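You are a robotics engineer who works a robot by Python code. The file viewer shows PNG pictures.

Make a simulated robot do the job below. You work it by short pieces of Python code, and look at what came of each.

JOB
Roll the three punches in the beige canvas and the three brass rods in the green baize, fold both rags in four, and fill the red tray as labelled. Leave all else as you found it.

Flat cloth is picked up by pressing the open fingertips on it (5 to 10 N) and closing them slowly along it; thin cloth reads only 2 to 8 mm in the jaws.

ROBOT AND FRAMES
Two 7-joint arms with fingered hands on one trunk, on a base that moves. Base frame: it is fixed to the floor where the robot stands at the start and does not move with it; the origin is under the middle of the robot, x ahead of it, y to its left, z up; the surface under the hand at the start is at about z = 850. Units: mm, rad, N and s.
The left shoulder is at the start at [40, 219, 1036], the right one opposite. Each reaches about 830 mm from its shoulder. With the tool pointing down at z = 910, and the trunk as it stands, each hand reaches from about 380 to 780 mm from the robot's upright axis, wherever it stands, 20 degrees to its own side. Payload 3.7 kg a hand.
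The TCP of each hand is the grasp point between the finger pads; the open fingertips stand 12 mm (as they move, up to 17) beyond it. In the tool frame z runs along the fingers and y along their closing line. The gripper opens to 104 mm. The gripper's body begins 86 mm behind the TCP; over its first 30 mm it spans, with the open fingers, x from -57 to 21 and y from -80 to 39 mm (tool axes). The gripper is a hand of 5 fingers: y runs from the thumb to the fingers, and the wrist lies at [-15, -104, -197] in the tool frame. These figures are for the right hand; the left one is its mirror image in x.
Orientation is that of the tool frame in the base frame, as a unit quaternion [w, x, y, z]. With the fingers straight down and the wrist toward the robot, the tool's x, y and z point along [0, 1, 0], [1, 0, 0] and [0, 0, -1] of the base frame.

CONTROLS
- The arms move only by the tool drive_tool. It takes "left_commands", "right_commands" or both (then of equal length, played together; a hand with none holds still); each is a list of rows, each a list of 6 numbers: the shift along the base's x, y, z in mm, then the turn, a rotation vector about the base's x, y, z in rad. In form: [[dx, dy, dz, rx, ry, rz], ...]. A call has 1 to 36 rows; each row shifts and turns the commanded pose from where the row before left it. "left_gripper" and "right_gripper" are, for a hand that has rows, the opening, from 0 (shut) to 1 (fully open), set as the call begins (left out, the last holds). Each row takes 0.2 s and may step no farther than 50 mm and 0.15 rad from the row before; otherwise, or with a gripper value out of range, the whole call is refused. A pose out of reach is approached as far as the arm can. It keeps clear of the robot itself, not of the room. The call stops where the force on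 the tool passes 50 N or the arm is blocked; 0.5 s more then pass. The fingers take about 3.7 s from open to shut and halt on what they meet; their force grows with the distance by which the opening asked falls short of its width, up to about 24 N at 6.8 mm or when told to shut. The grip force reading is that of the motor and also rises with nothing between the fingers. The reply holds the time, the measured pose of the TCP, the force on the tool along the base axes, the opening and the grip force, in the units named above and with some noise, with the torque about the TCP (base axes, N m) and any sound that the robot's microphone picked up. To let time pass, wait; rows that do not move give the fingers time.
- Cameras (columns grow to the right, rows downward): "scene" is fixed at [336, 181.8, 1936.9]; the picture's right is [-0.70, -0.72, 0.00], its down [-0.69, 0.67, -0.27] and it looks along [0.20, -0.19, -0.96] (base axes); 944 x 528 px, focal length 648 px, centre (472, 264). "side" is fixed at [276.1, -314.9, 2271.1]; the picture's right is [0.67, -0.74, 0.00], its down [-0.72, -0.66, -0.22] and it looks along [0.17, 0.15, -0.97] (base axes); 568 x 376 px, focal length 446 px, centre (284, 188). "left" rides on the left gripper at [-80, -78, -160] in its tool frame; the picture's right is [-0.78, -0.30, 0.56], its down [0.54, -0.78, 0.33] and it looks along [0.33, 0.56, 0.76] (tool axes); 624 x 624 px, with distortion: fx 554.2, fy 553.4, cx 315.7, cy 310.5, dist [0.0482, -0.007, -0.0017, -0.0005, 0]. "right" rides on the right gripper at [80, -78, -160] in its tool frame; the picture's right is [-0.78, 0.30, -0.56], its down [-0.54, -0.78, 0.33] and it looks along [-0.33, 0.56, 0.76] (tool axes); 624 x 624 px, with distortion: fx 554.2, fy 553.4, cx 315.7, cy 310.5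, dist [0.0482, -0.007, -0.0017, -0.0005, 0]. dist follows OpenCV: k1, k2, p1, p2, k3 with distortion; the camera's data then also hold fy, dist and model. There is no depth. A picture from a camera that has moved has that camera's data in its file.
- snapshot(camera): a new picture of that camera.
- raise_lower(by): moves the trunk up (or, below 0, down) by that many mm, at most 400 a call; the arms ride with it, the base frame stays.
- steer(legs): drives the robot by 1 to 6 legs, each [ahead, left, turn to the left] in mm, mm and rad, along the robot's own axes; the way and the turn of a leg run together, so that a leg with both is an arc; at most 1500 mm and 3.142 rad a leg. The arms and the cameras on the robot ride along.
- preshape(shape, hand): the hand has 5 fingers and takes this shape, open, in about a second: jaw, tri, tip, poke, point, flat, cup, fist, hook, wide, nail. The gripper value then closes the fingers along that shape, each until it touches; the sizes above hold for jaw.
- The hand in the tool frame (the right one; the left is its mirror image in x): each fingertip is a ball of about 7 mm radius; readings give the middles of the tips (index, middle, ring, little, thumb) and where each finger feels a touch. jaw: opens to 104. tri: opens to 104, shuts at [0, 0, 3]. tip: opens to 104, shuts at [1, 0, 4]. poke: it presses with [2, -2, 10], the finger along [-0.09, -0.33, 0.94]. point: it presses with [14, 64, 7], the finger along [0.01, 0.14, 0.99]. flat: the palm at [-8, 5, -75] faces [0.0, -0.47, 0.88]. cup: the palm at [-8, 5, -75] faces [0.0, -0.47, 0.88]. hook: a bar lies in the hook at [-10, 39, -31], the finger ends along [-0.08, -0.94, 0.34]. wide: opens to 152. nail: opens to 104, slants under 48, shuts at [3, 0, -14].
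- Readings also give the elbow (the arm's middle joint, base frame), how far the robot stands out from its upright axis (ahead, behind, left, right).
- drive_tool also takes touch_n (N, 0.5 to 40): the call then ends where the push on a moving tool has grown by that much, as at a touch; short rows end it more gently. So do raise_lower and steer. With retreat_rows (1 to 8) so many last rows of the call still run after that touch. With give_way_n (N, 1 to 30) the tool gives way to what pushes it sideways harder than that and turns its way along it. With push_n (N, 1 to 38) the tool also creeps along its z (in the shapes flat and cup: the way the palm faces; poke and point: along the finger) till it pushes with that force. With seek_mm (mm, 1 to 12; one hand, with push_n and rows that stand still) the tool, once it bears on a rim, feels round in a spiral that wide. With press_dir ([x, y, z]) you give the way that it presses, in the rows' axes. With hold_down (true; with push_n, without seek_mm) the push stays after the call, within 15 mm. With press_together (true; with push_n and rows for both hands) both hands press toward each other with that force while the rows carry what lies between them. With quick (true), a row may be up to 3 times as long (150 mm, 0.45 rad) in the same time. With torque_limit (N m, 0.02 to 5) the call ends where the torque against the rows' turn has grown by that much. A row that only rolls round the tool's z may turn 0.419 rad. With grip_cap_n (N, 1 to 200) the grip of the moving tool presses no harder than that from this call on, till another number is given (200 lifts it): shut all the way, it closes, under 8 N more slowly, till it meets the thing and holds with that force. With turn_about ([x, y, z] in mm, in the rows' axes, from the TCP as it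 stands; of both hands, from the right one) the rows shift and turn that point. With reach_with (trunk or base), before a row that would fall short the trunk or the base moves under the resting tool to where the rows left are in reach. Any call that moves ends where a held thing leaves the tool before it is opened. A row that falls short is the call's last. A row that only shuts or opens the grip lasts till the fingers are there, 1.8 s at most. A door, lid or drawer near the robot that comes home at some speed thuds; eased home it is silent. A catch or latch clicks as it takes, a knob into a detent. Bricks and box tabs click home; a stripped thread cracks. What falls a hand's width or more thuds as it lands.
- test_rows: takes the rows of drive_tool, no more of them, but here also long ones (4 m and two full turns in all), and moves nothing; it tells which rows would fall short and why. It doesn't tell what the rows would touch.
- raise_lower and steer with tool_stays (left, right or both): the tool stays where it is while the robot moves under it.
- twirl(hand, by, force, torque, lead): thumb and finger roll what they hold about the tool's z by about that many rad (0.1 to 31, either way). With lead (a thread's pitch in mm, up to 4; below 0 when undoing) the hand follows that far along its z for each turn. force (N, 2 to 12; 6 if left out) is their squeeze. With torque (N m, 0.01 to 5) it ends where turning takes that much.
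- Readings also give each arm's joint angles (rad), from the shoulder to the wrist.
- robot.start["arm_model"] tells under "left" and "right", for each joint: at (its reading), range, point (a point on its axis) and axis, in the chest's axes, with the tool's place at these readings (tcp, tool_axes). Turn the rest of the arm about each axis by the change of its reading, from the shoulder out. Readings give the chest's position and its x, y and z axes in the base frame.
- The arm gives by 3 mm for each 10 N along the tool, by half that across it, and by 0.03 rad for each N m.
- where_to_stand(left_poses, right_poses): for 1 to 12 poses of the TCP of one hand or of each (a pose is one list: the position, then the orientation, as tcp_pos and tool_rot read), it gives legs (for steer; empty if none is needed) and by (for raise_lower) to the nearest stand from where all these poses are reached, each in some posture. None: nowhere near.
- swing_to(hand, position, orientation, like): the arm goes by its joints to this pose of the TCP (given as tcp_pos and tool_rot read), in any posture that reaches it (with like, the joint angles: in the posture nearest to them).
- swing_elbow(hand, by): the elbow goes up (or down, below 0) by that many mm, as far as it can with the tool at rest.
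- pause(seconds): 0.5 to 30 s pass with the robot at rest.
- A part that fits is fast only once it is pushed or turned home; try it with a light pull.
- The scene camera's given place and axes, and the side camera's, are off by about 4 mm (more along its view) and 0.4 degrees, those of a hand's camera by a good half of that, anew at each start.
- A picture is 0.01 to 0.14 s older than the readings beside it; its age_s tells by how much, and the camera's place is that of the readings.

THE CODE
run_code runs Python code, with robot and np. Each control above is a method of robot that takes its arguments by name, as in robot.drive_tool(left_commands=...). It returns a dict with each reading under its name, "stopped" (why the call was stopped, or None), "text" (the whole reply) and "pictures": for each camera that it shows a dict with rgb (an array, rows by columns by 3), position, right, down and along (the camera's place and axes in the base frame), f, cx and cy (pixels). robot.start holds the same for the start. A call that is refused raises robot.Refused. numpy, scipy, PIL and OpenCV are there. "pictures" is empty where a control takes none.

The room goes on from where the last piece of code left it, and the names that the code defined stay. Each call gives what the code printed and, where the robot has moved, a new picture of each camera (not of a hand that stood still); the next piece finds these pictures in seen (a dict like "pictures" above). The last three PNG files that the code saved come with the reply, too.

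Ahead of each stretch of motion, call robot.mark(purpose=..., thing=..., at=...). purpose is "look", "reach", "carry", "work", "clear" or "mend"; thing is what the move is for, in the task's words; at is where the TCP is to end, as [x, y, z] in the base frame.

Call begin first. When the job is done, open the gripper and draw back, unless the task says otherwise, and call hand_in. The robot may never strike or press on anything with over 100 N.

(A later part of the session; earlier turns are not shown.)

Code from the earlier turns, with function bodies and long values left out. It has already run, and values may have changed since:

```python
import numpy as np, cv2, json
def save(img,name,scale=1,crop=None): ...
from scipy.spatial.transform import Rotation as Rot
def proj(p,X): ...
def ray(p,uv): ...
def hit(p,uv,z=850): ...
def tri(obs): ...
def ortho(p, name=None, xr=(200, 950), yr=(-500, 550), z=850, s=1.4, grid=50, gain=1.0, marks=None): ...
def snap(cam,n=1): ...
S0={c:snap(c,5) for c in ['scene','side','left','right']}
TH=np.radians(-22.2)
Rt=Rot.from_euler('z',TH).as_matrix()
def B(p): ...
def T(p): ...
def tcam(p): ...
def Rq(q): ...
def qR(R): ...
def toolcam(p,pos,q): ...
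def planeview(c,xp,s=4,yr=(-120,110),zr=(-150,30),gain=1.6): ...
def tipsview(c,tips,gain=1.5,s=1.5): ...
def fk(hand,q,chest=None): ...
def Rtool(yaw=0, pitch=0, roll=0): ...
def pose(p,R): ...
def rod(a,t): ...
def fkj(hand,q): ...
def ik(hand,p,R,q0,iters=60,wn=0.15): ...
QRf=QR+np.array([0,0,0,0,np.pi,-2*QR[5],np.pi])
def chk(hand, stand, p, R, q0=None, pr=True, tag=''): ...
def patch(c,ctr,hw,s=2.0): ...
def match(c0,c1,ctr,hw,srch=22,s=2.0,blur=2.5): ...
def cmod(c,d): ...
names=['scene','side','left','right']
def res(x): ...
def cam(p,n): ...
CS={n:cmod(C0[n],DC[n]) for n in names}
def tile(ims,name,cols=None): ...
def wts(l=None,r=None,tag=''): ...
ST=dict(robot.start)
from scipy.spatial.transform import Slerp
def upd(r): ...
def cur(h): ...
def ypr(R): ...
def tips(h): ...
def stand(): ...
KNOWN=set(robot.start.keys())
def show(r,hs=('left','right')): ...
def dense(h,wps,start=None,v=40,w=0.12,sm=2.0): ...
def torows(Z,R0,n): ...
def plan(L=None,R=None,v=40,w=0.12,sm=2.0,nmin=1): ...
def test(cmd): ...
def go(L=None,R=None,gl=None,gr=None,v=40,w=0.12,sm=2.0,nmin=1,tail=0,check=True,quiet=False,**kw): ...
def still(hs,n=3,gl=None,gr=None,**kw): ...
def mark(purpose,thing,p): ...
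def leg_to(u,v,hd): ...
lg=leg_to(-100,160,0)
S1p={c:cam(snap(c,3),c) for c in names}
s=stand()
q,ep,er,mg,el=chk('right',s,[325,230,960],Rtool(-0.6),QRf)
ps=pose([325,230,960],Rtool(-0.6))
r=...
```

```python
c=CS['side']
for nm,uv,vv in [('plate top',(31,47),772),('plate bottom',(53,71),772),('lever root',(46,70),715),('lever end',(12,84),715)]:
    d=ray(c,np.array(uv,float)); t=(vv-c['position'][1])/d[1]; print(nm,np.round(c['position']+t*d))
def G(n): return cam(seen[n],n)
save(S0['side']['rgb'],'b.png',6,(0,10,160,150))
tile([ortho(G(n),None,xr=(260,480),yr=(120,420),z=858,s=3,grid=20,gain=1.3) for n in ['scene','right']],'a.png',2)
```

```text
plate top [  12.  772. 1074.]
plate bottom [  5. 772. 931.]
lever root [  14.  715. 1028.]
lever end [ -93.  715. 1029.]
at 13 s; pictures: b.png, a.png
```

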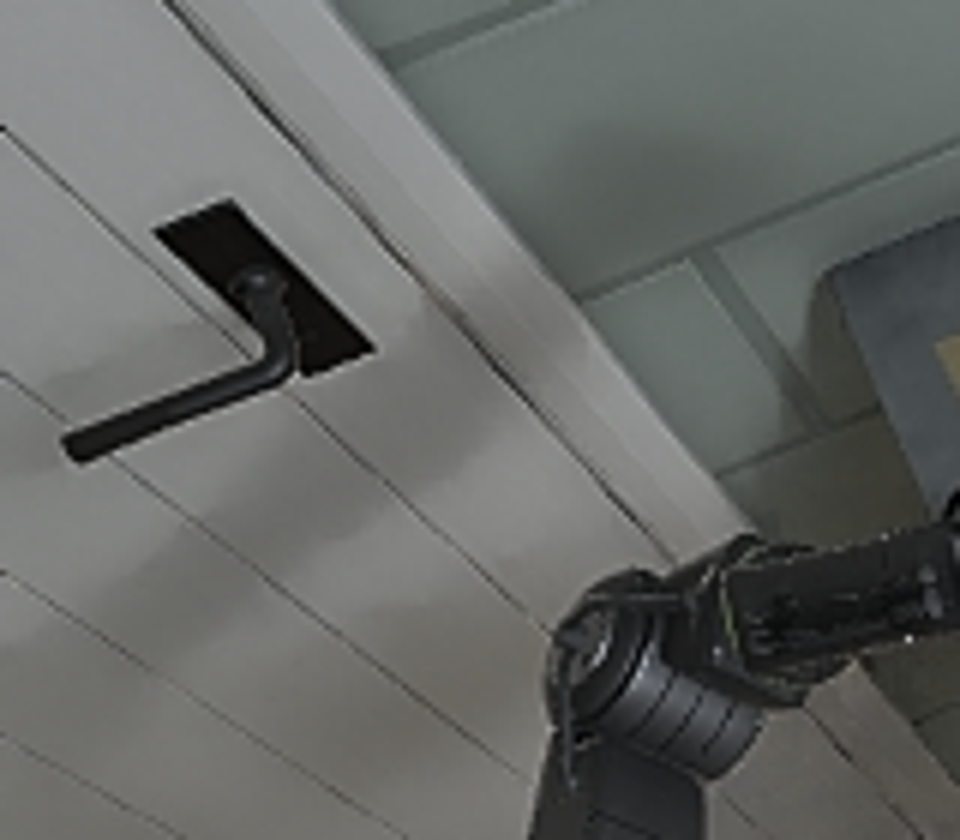

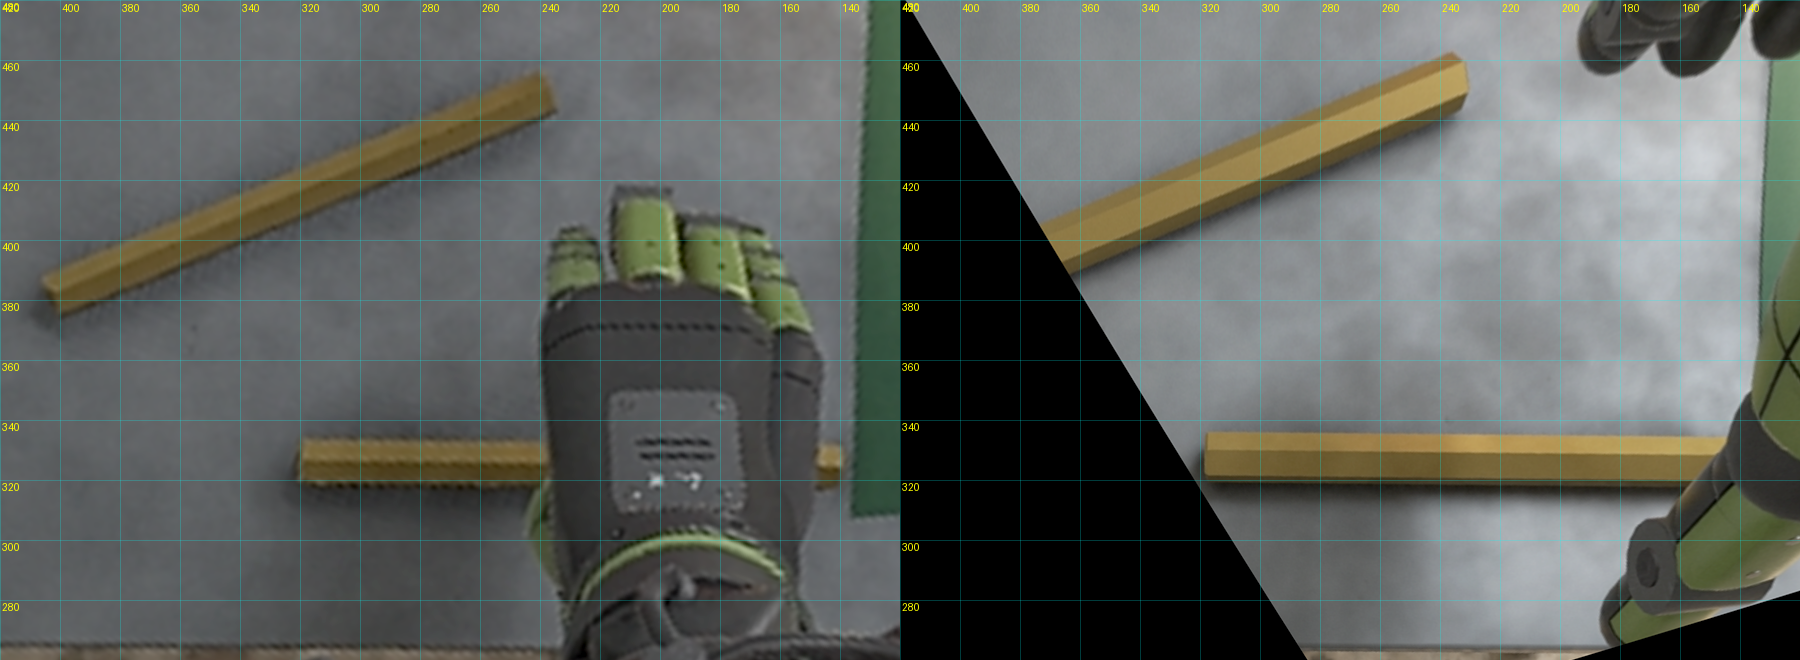

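```python
save(seen['right']['rgb'],'b.png',4,(0,150,330,420))
mark('reach','brass rod',[327,229,866])
go(R=[([327,229,880],Rtool(-0.6))],gr=0.36,v=14,tail=1)
print(ST['right_fingertips']); print(np.round(tips('right'),1))
r=go(R=[([327,229,855],Rtool(-0.6))],v=3,sm=0,touch_n=3)
print(ST['right_fingertips']); print(np.round(tips('right'),1))
p=snap('right'); tcr=toolcam(p,ST['right_tcp_pos'],ST['right_tool_rot'])
tile([tipsview(tcr,ST['right_fingertips']),planeview(tcr,2)],'a.png')
```

```text
t 14.6 stopped None stand [-9.700e+01  1.580e+02 -1.000e+00  1.154e+03] {"right joints allow a turn about the tool's z of": [1.745, -1.222]}
  right [327.5 227.8 879.9] ypr [-0.6  0.3  0.1] F [-0.1 -0.2  0.3] M [0.02 0.01 0.02] w 36.4 gf 0.1 el [ 260.  -71. 1149.] q [ 1.57  0.07 -1.82  1.86  0.86 -1.51  1.9 ]
[[6.0, 25.9, 4.4], [-10.3, 25.9, 3.3], [-27.2, 27.0, 0.3], [-41.6, 27.9, -11.8], [-0.4, -26.3, 2.0]]
[[353.5 233.5 875.7]
 [353.3 217.2 876.7]
 [354.2 200.3 879.7]
 [354.9 185.9 891.8]
 [301.2 227.7 877.8]]
t 16.9 stopped stopped in row 9 (right hand): the force on the tool changed by as much as was asked; the commanded pose now lies on the row's line, as far along as the tool got stand [-9.700e+01  1.580e+02 -1.000e+00  1.154e+03] {'right_touch': [[9.8, 26.1, 11.8], [-7.3, 23.6, 11.4], None, None, None], "right joints allow a turn about the tool's z of": [1.571, -1.222], 'stopped in row 9 (right hand)': "the force on the tool changed by as much as was asked; the commanded pose now lies on the row's line, as far along as the tool got"}
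  right [327.4 229.  861.5] ypr [-0.6 -0.1  0.1] F [ 0.  -0.5  1.4] M [ 0.03 -0.03  0.01] w 36.4 gf 0.1 el [ 259.  -68. 1137.] q [ 1.53  0.06 -1.84  1.83  0.83 -1.49  1.9 ]
[[6.0, 25.9, 4.4], [-10.4, 25.0, 4.5], [-27.2, 27.0, 0.3], [-41.6, 27.9, -11.8], [-0.4, -26.3, 2.0]]
[[353.3 234.7 857.1]
 [352.2 218.3 856.9]
 [354.  201.5 861.1]
 [354.8 187.  873.2]
 [301.  228.9 859.5]]
at 17 s; pictures: scene, right, side, b.png, a.png
```

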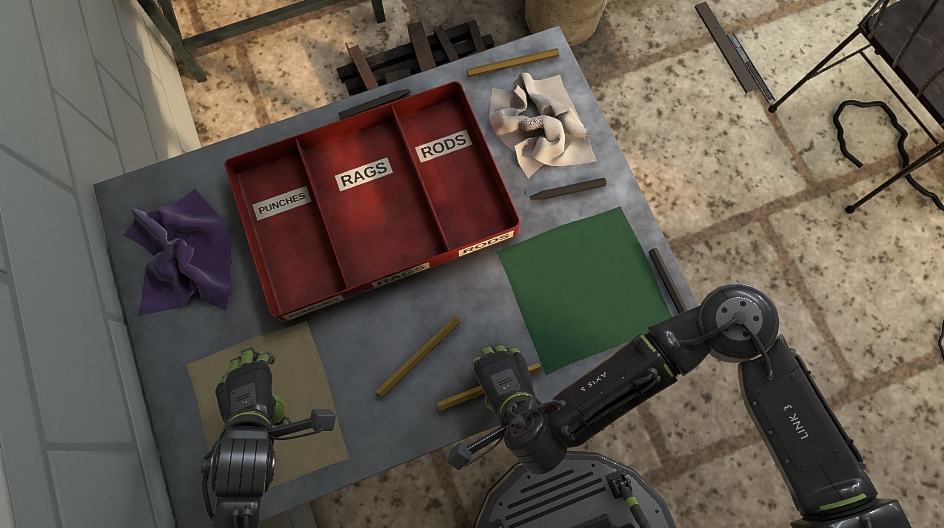

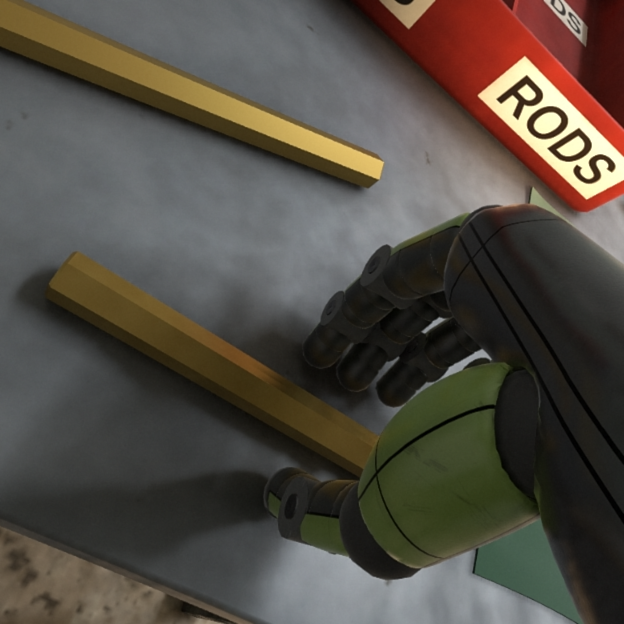

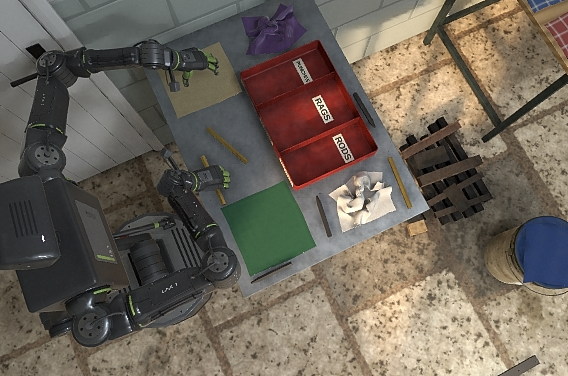

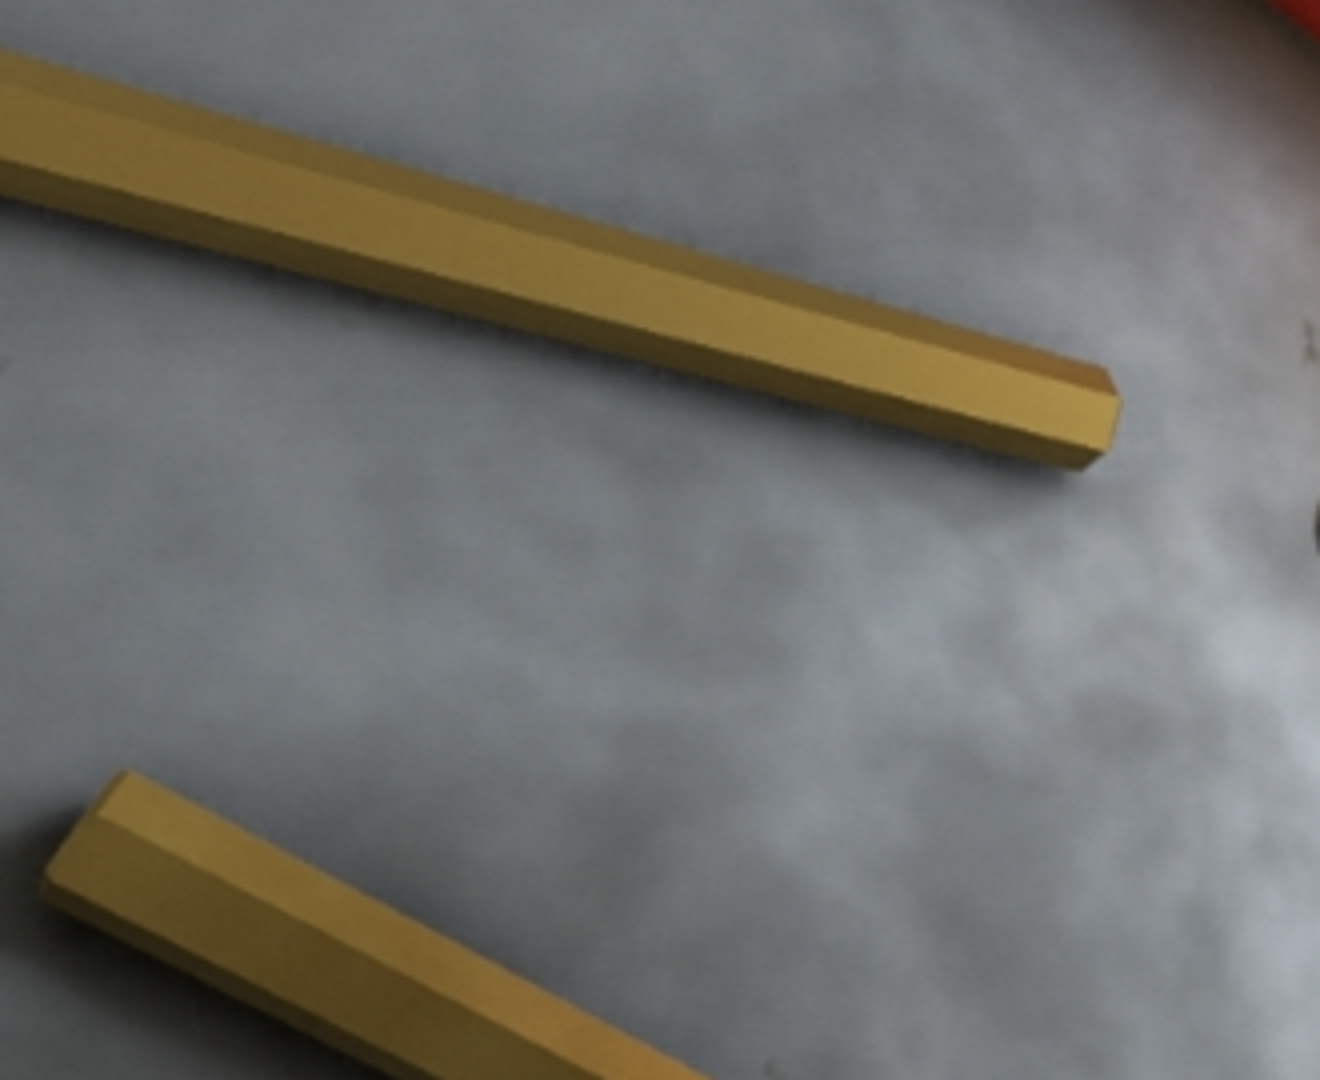

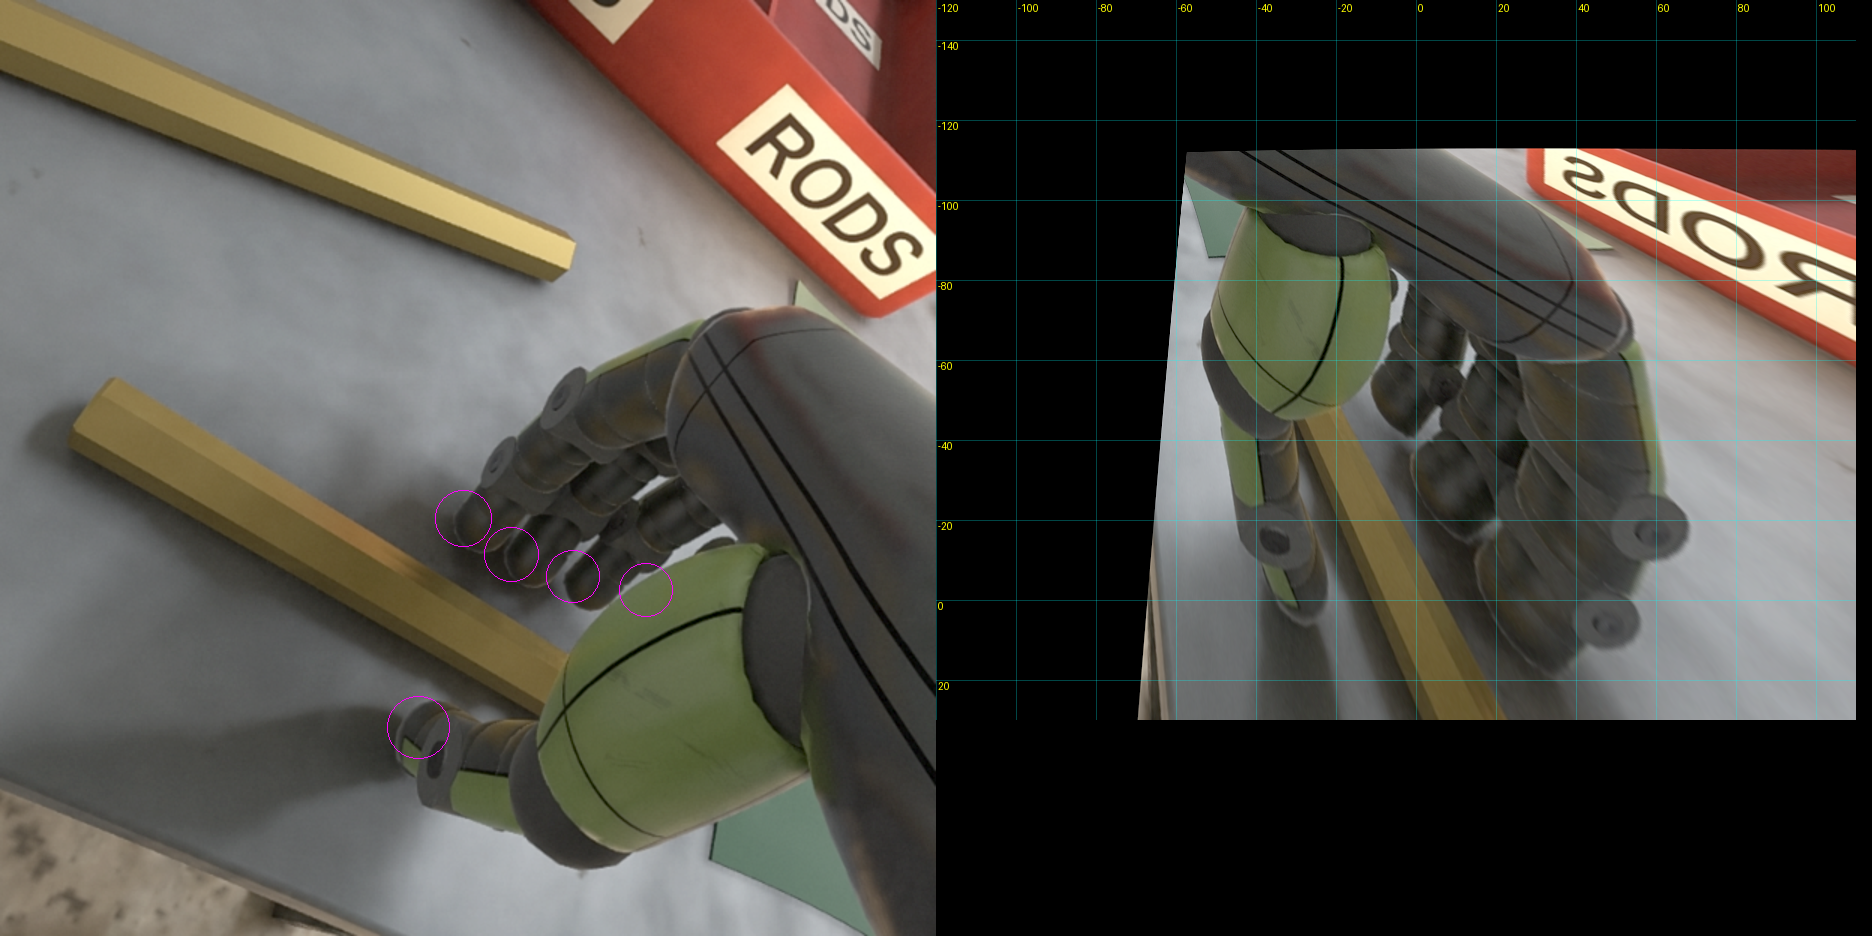

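```python
r=go(R=[([327.4,229,862.6],None)],gr=0.0,sm=0,tail=8,check=False)
print(ST['right_fingertips'])
mark('carry','brass rod',[393,17,865])
r=go(R=[([327.4,229,875],None,6),([335,205,905],None,20)],tail=2)
print(ST['right_fingertips'])
p=snap('right'); tcr=toolcam(p,ST['right_tcp_pos'],ST['right_tool_rot'])
tile([tipsview(tcr,ST['right_fingertips']),planeview(tcr,2)],'a.png')
```

```text
t 18.9 stopped None stand [-9.700e+01  1.580e+02 -1.000e+00  1.154e+03] {'left_mean force': [0.02, 0.08, -0.13], 'right_mean force': [-0.49, -0.06, 2.2], 'right_touch': [[6.5, 7.1, 5.9], [-12.0, 6.6, 5.9], [-26.9, 2.9, 3.3], None, [0.6, -7.4, 5.9]], "right joints allow a turn about the tool's z of": [1.571, -1.222]}
  right [328.  228.9 864.5] ypr [-0.5 -0.   0.2] F [ 0.8 -0.1  4.6] M [ 0.02 -0.02  0.01] w 9.4 gf 4.7 el [ 259.  -69. 1138.] q [ 1.54  0.06 -1.84  1.83  0.83 -1.49  1.9 ]
[[6.0, 11.3, 4.7], [-12.5, 11.3, 2.3], [-27.4, 7.6, 0.3], [-43.2, 7.2, -11.9], [1.0, -12.2, 2.7]]
t 20.2 stopped stopped in row 5 (right hand): the held thing left the tool; the commanded pose is now the measured one stand [-9.700e+01  1.580e+02 -1.000e+00  1.154e+03] {"right joints allow a turn about the tool's z of": [1.571, -4.189], 'stopped in row 5 (right hand)': 'the held thing left the tool; the commanded pose is now the measured one'}
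  right [332.2 211.1 894.5] ypr [-0.6 -0.1  0.1] F [ 0.2 -0.1 -0.3] M [0.03 0.   0.01] w 0.0 gf 3.2 el [ 259.  -90. 1155.] q [ 1.58  0.13 -1.79  1.9   0.88 -1.52  1.85]
[[5.1, 5.9, 3.9], [-11.0, 6.1, 3.8], [-26.4, 5.2, 0.1], [-42.3, 6.3, -11.4], [0.6, -8.4, 3.6]]
at 20 s; pictures: scene, right, side, a.png
```

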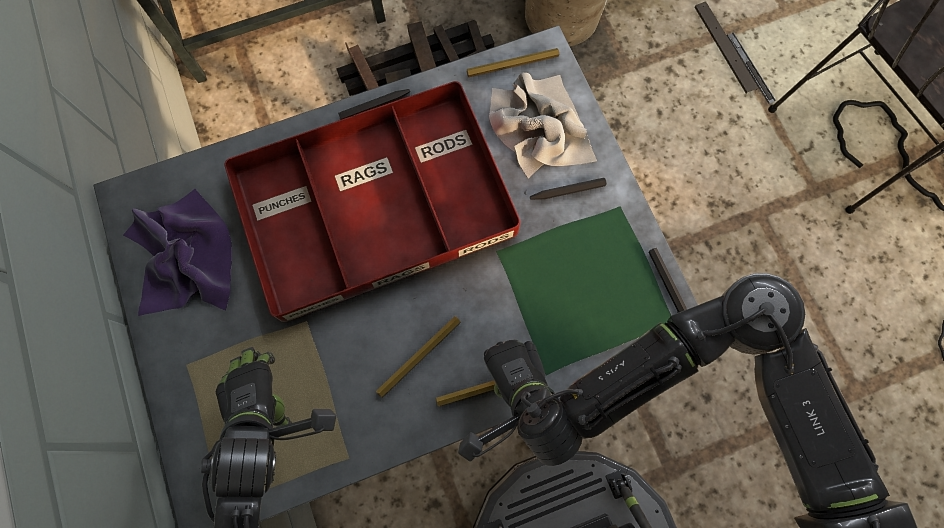

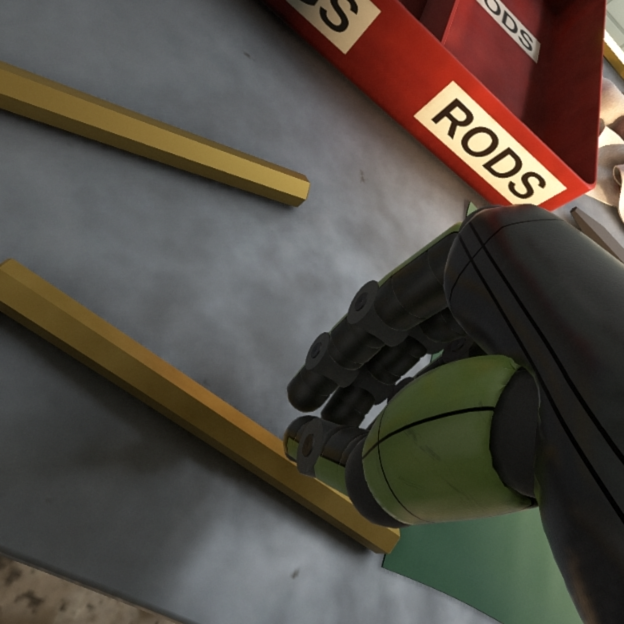

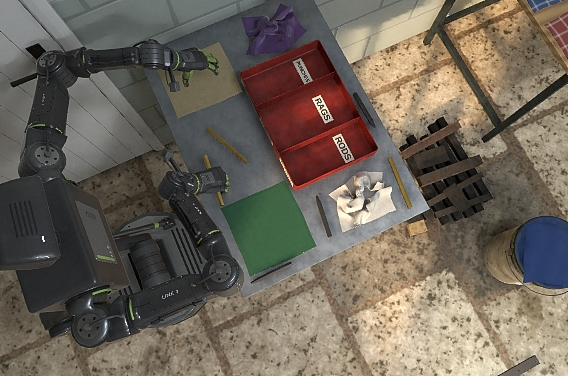

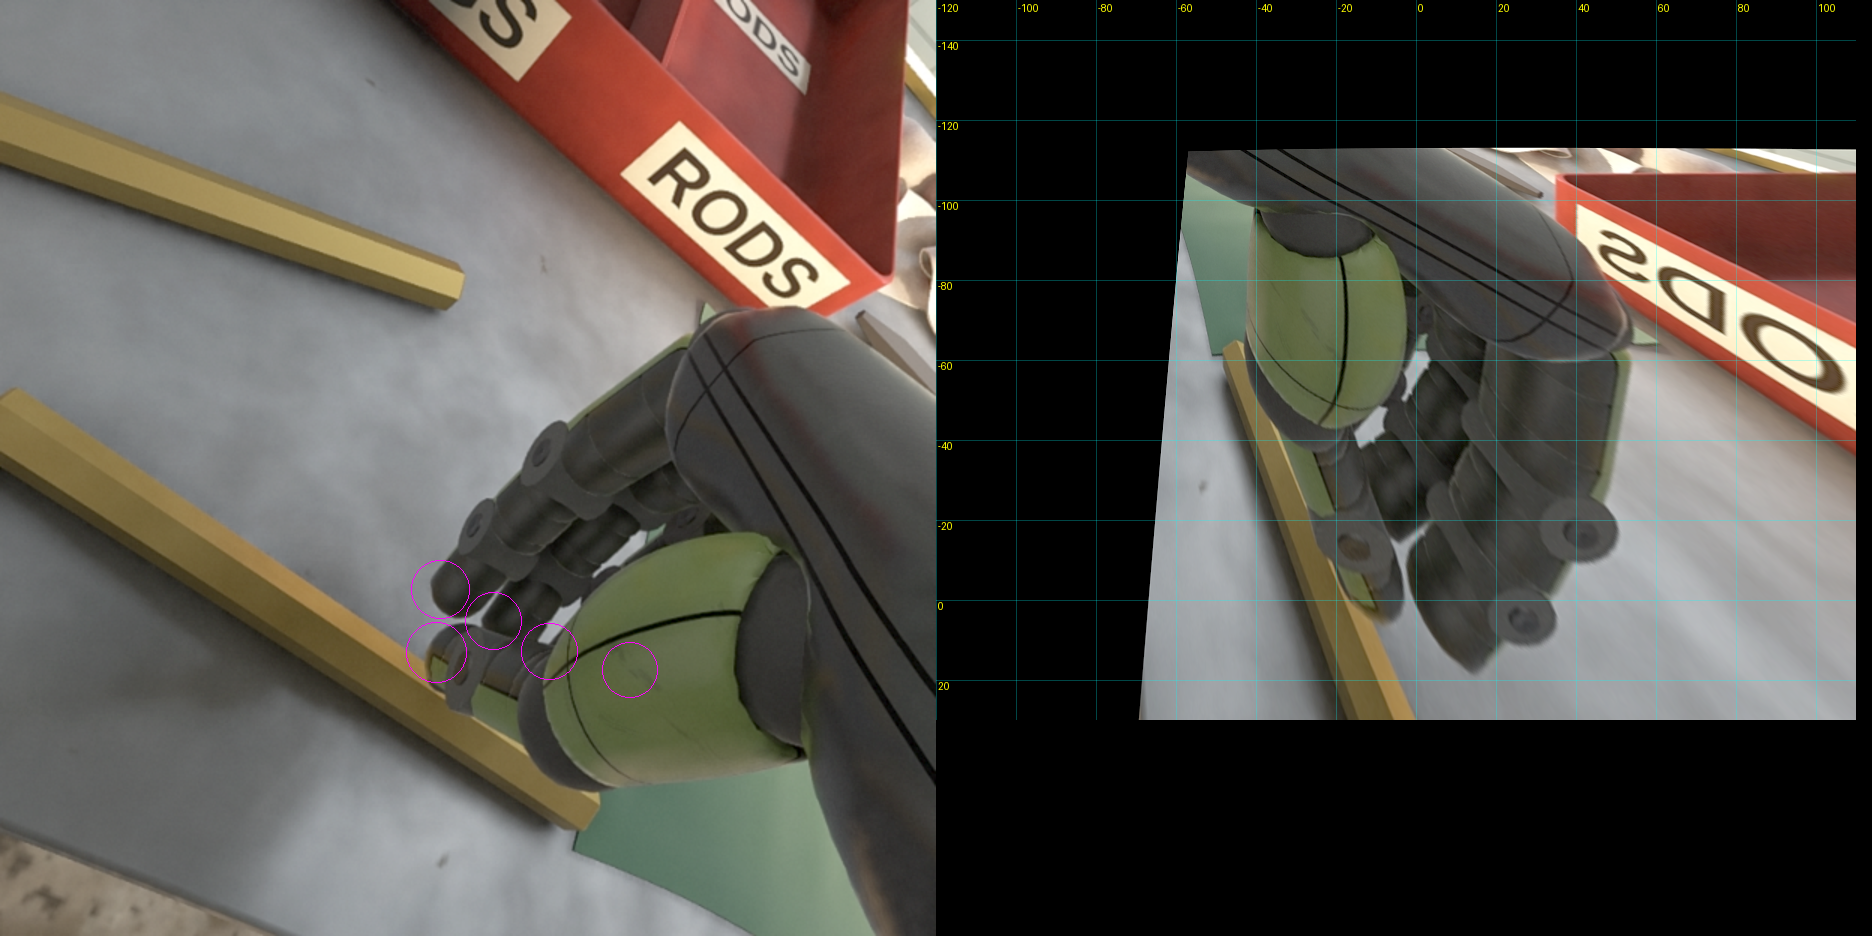

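```python
tile([ortho(G(n),None,xr=(260,480),yr=(100,400),z=858,s=3,grid=20,gain=1.3) for n in ['scene','right']],'b.png',2)
mark('mend','brass rod',[329,229,850])
r=upd(robot.preshape(shape='nail',hand='right')); show(r,['right']); print(ST['right_fingertips'])
```

```text
t 21.1 stopped None stand [-9.700e+01  1.580e+02 -1.000e+00  1.154e+03] {}
  right [331.9 211.4 894.5] ypr [-0.6 -0.1  0.1] F [-0.3 -0.1  0.2] M [ 0.02 -0.01  0.  ] w 98.7 gf 0.0 el [ 259.  -90. 1155.] q [ 1.59  0.13 -1.79  1.9   0.88 -1.52  1.85]
[[-0.6, 58.5, 3.2], [-8.7, -3.9, -46.5], [-25.1, -8.4, -52.8], [-36.1, -10.4, -58.0], [-0.4, -56.8, 3.5]]
at 21 s; pictures: scene, right, side, b.png
```

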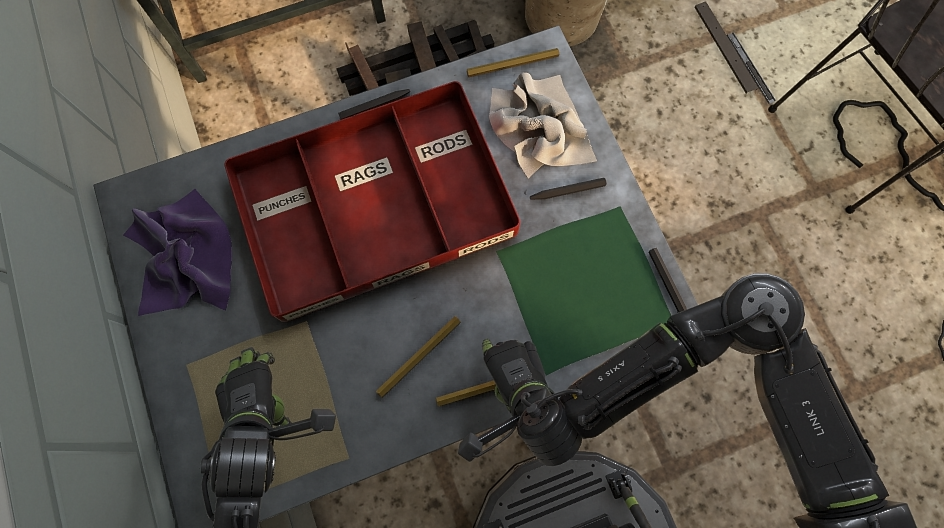

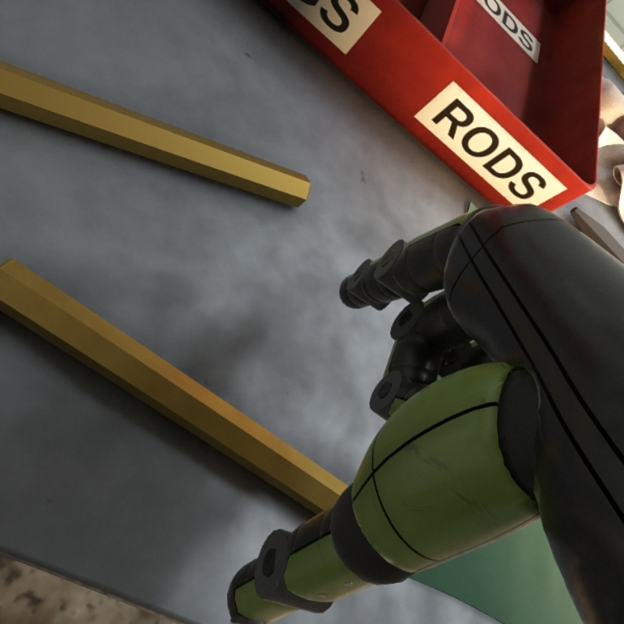

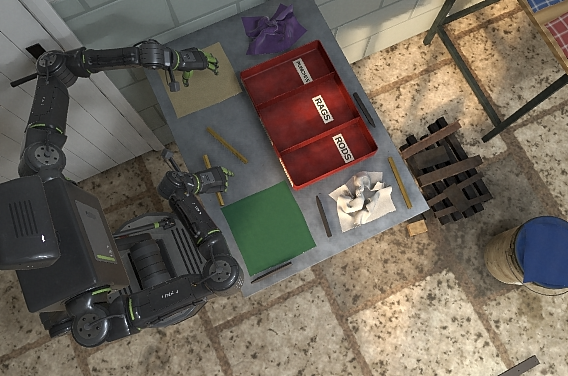

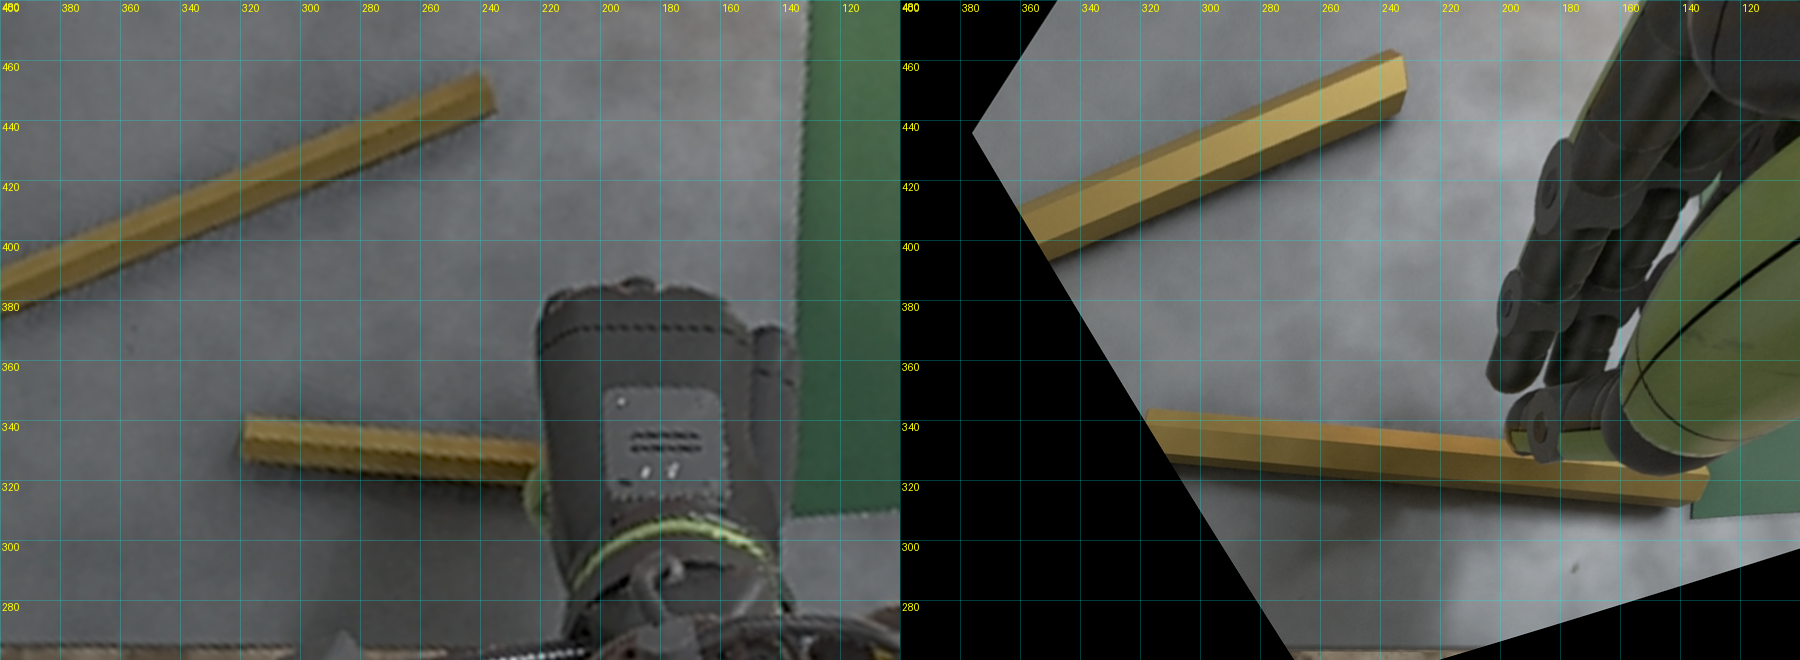

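```python
mark('reach','brass rod',[327,227,852])
r=go(R=[([327,227,878],Rtool(-5))],gr=0.26,v=4,nmin=10,sm=1,tail=2)
print(ST['right_fingertips']); print(np.round(tips('right')[[0,4]],1))
p=snap('right'); tcr=toolcam(p,ST['right_tcp_pos'],ST['right_tool_rot'])
tile([tipsview(tcr,ST['right_fingertips']),planeview(tcr,6)],'a.png')
```

```text
t 23.6 stopped None stand [-9.700e+01  1.580e+02 -1.000e+00  1.154e+03] {'left_mean force': [-0.09, 0.05, -0.11], 'right_mean force': [-0.36, -0.18, 0.3], "right joints allow a turn about the tool's z of": [1.571, -1.222]}
  right [327.9 227.  877.8] ypr [-5.  -0.1 -0.1] F [-0.2 -0.4  0.4] M [0.06 0.   0.02] w 26.6 gf 0.2 el [ 260.  -65. 1141.] q [ 1.54  0.05 -1.8   1.83  0.87 -1.57  1.93]
[[2.3, 19.5, -13.5], [-8.7, -3.9, -46.5], [-25.0, -6.3, -55.4], [-36.9, -7.9, -61.2], [3.1, -21.2, -14.6]]
[[347.6 227.6 891.3]
 [307.1 232.  892.4]]
at 24 s; pictures: scene, right, side, a.png
```

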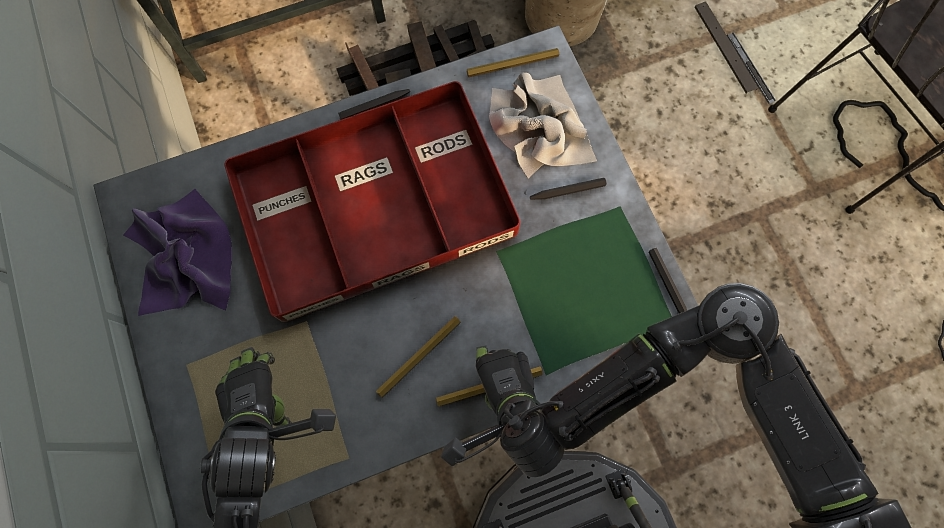

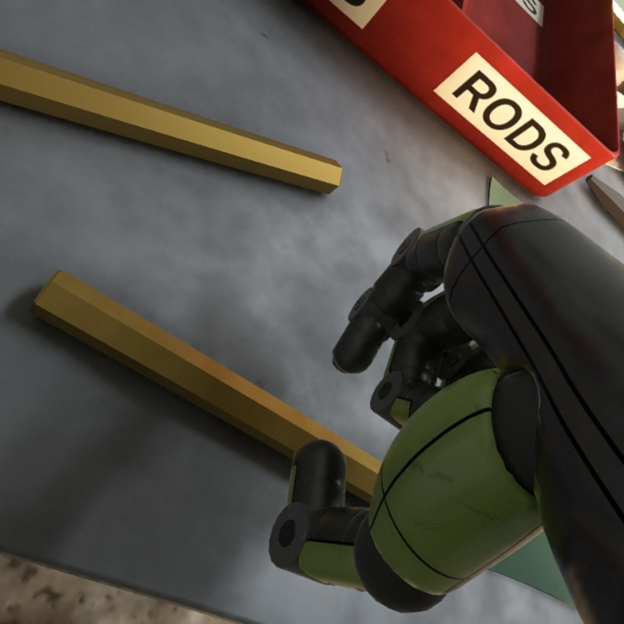

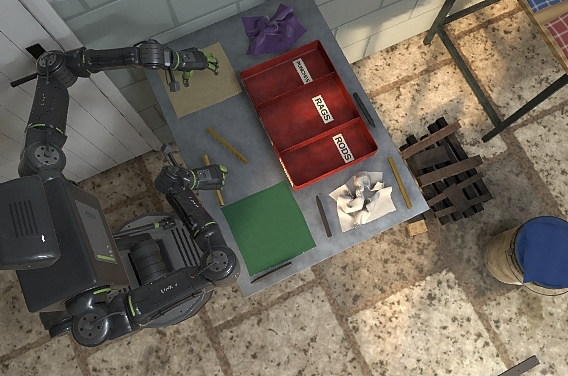

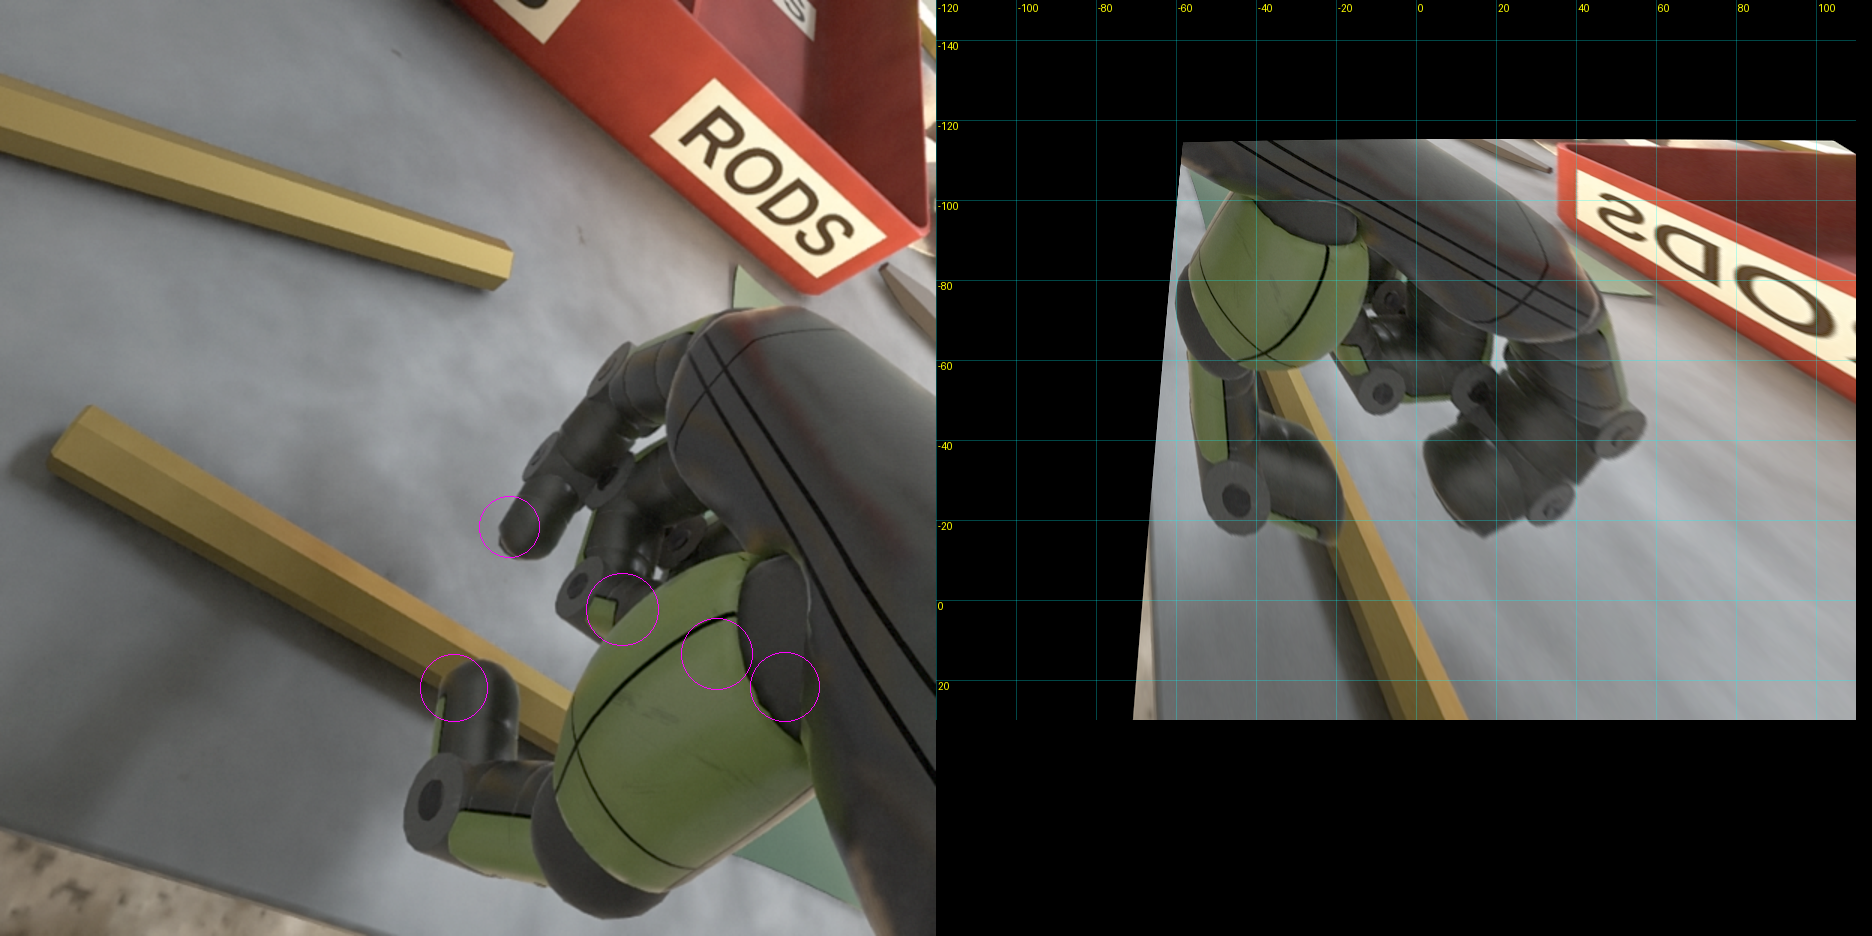

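```python
r=go(R=[([327.8,224.4,848],Rtool(-5))],v=12,sm=1)
r=go(R=[([327.8,224.4,834],Rtool(-5))],v=2.5,sm=0,touch_n=3)
print(ST['right_fingertips'])
r=still(['right'],6,gr=0.0,grip_cap_n=8,push_n=3)
print(ST['right_fingertips'])
p=snap('right'); tcr=toolcam(p,ST['right_tcp_pos'],ST['right_tool_rot'])
tile([tipsview(tcr,ST['right_fingertips']),planeview(tcr,6)],'a.png')
```

```text
t 24.9 stopped None stand [-9.700e+01  1.580e+02 -1.000e+00  1.154e+03] {"right joints allow a turn about the tool's z of": [1.571, -1.222]}
  right [327.6 224.  848.8] ypr [-5.  -0.1 -0.1] F [-0.3 -0.2  0.5] M [ 0.03 -0.02  0.01] w 26.6 gf 0.0 el [ 259.  -65. 1122.] q [ 1.48  0.05 -1.84  1.81  0.8  -1.54  1.95]
t 26.3 stopped stopped in row 5 (right hand): the force on the tool changed by as much as was asked; the commanded pose now lies on the row's line, as far along as the tool got stand [-9.700e+01  1.580e+02 -1.000e+00  1.154e+03] {'right_touch': [[6.0, 16.3, -6.9], None, None, None, None], "right joints allow a turn about the tool's z of": [1.571, -1.222], 'stopped in row 5 (right hand)': "the force on the tool changed by as much as was asked; the commanded pose now lies on the row's line, as far along as the tool got"}
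  right [327.8 225.2 842.3] ypr [-5.   0.1  0.4] F [-0.9 -0.2  1.7] M [ 0.03 -0.1   0.  ] w 27.6 gf 0.1 el [ 258.  -63. 1122.] q [ 1.49  0.04 -1.87  1.8   0.8  -1.52  1.97]
[[2.5, 21.2, -13.7], [-8.7, -3.9, -46.5], [-25.0, -6.3, -55.4], [-36.9, -7.9, -61.2], [3.1, -21.2, -14.6]]
t 28.6 stopped None stand [-9.700e+01  1.580e+02 -1.000e+00  1.154e+03] {'left_mean force': [-0.12, 0.13, -0.05], 'right_mean force': [0.08, -0.65, 2.86], 'right_touch': [[4.4, 9.4, -12.7], None, None, None, [2.2, -8.5, -14.5]], "right joints allow a turn about the tool's z of": [1.571, -1.222]}
  right [327.6 225.  842.4] ypr [-5.   0.1  0.4] F [ 0.8 -0.2  3.4] M [ 0.04 -0.02  0.  ] w 11.5 gf 8.0 el [ 258.  -64. 1122.] q [ 1.48  0.04 -1.87  1.8   0.79 -1.52  1.97]
[[4.6, 12.0, -14.0], [-9.4, -2.9, -57.6], [-24.1, -5.7, -63.7], [-37.2, -6.7, -69.3], [3.2, -14.6, -14.2]]
at 29 s; pictures: scene, right, side, a.png
```

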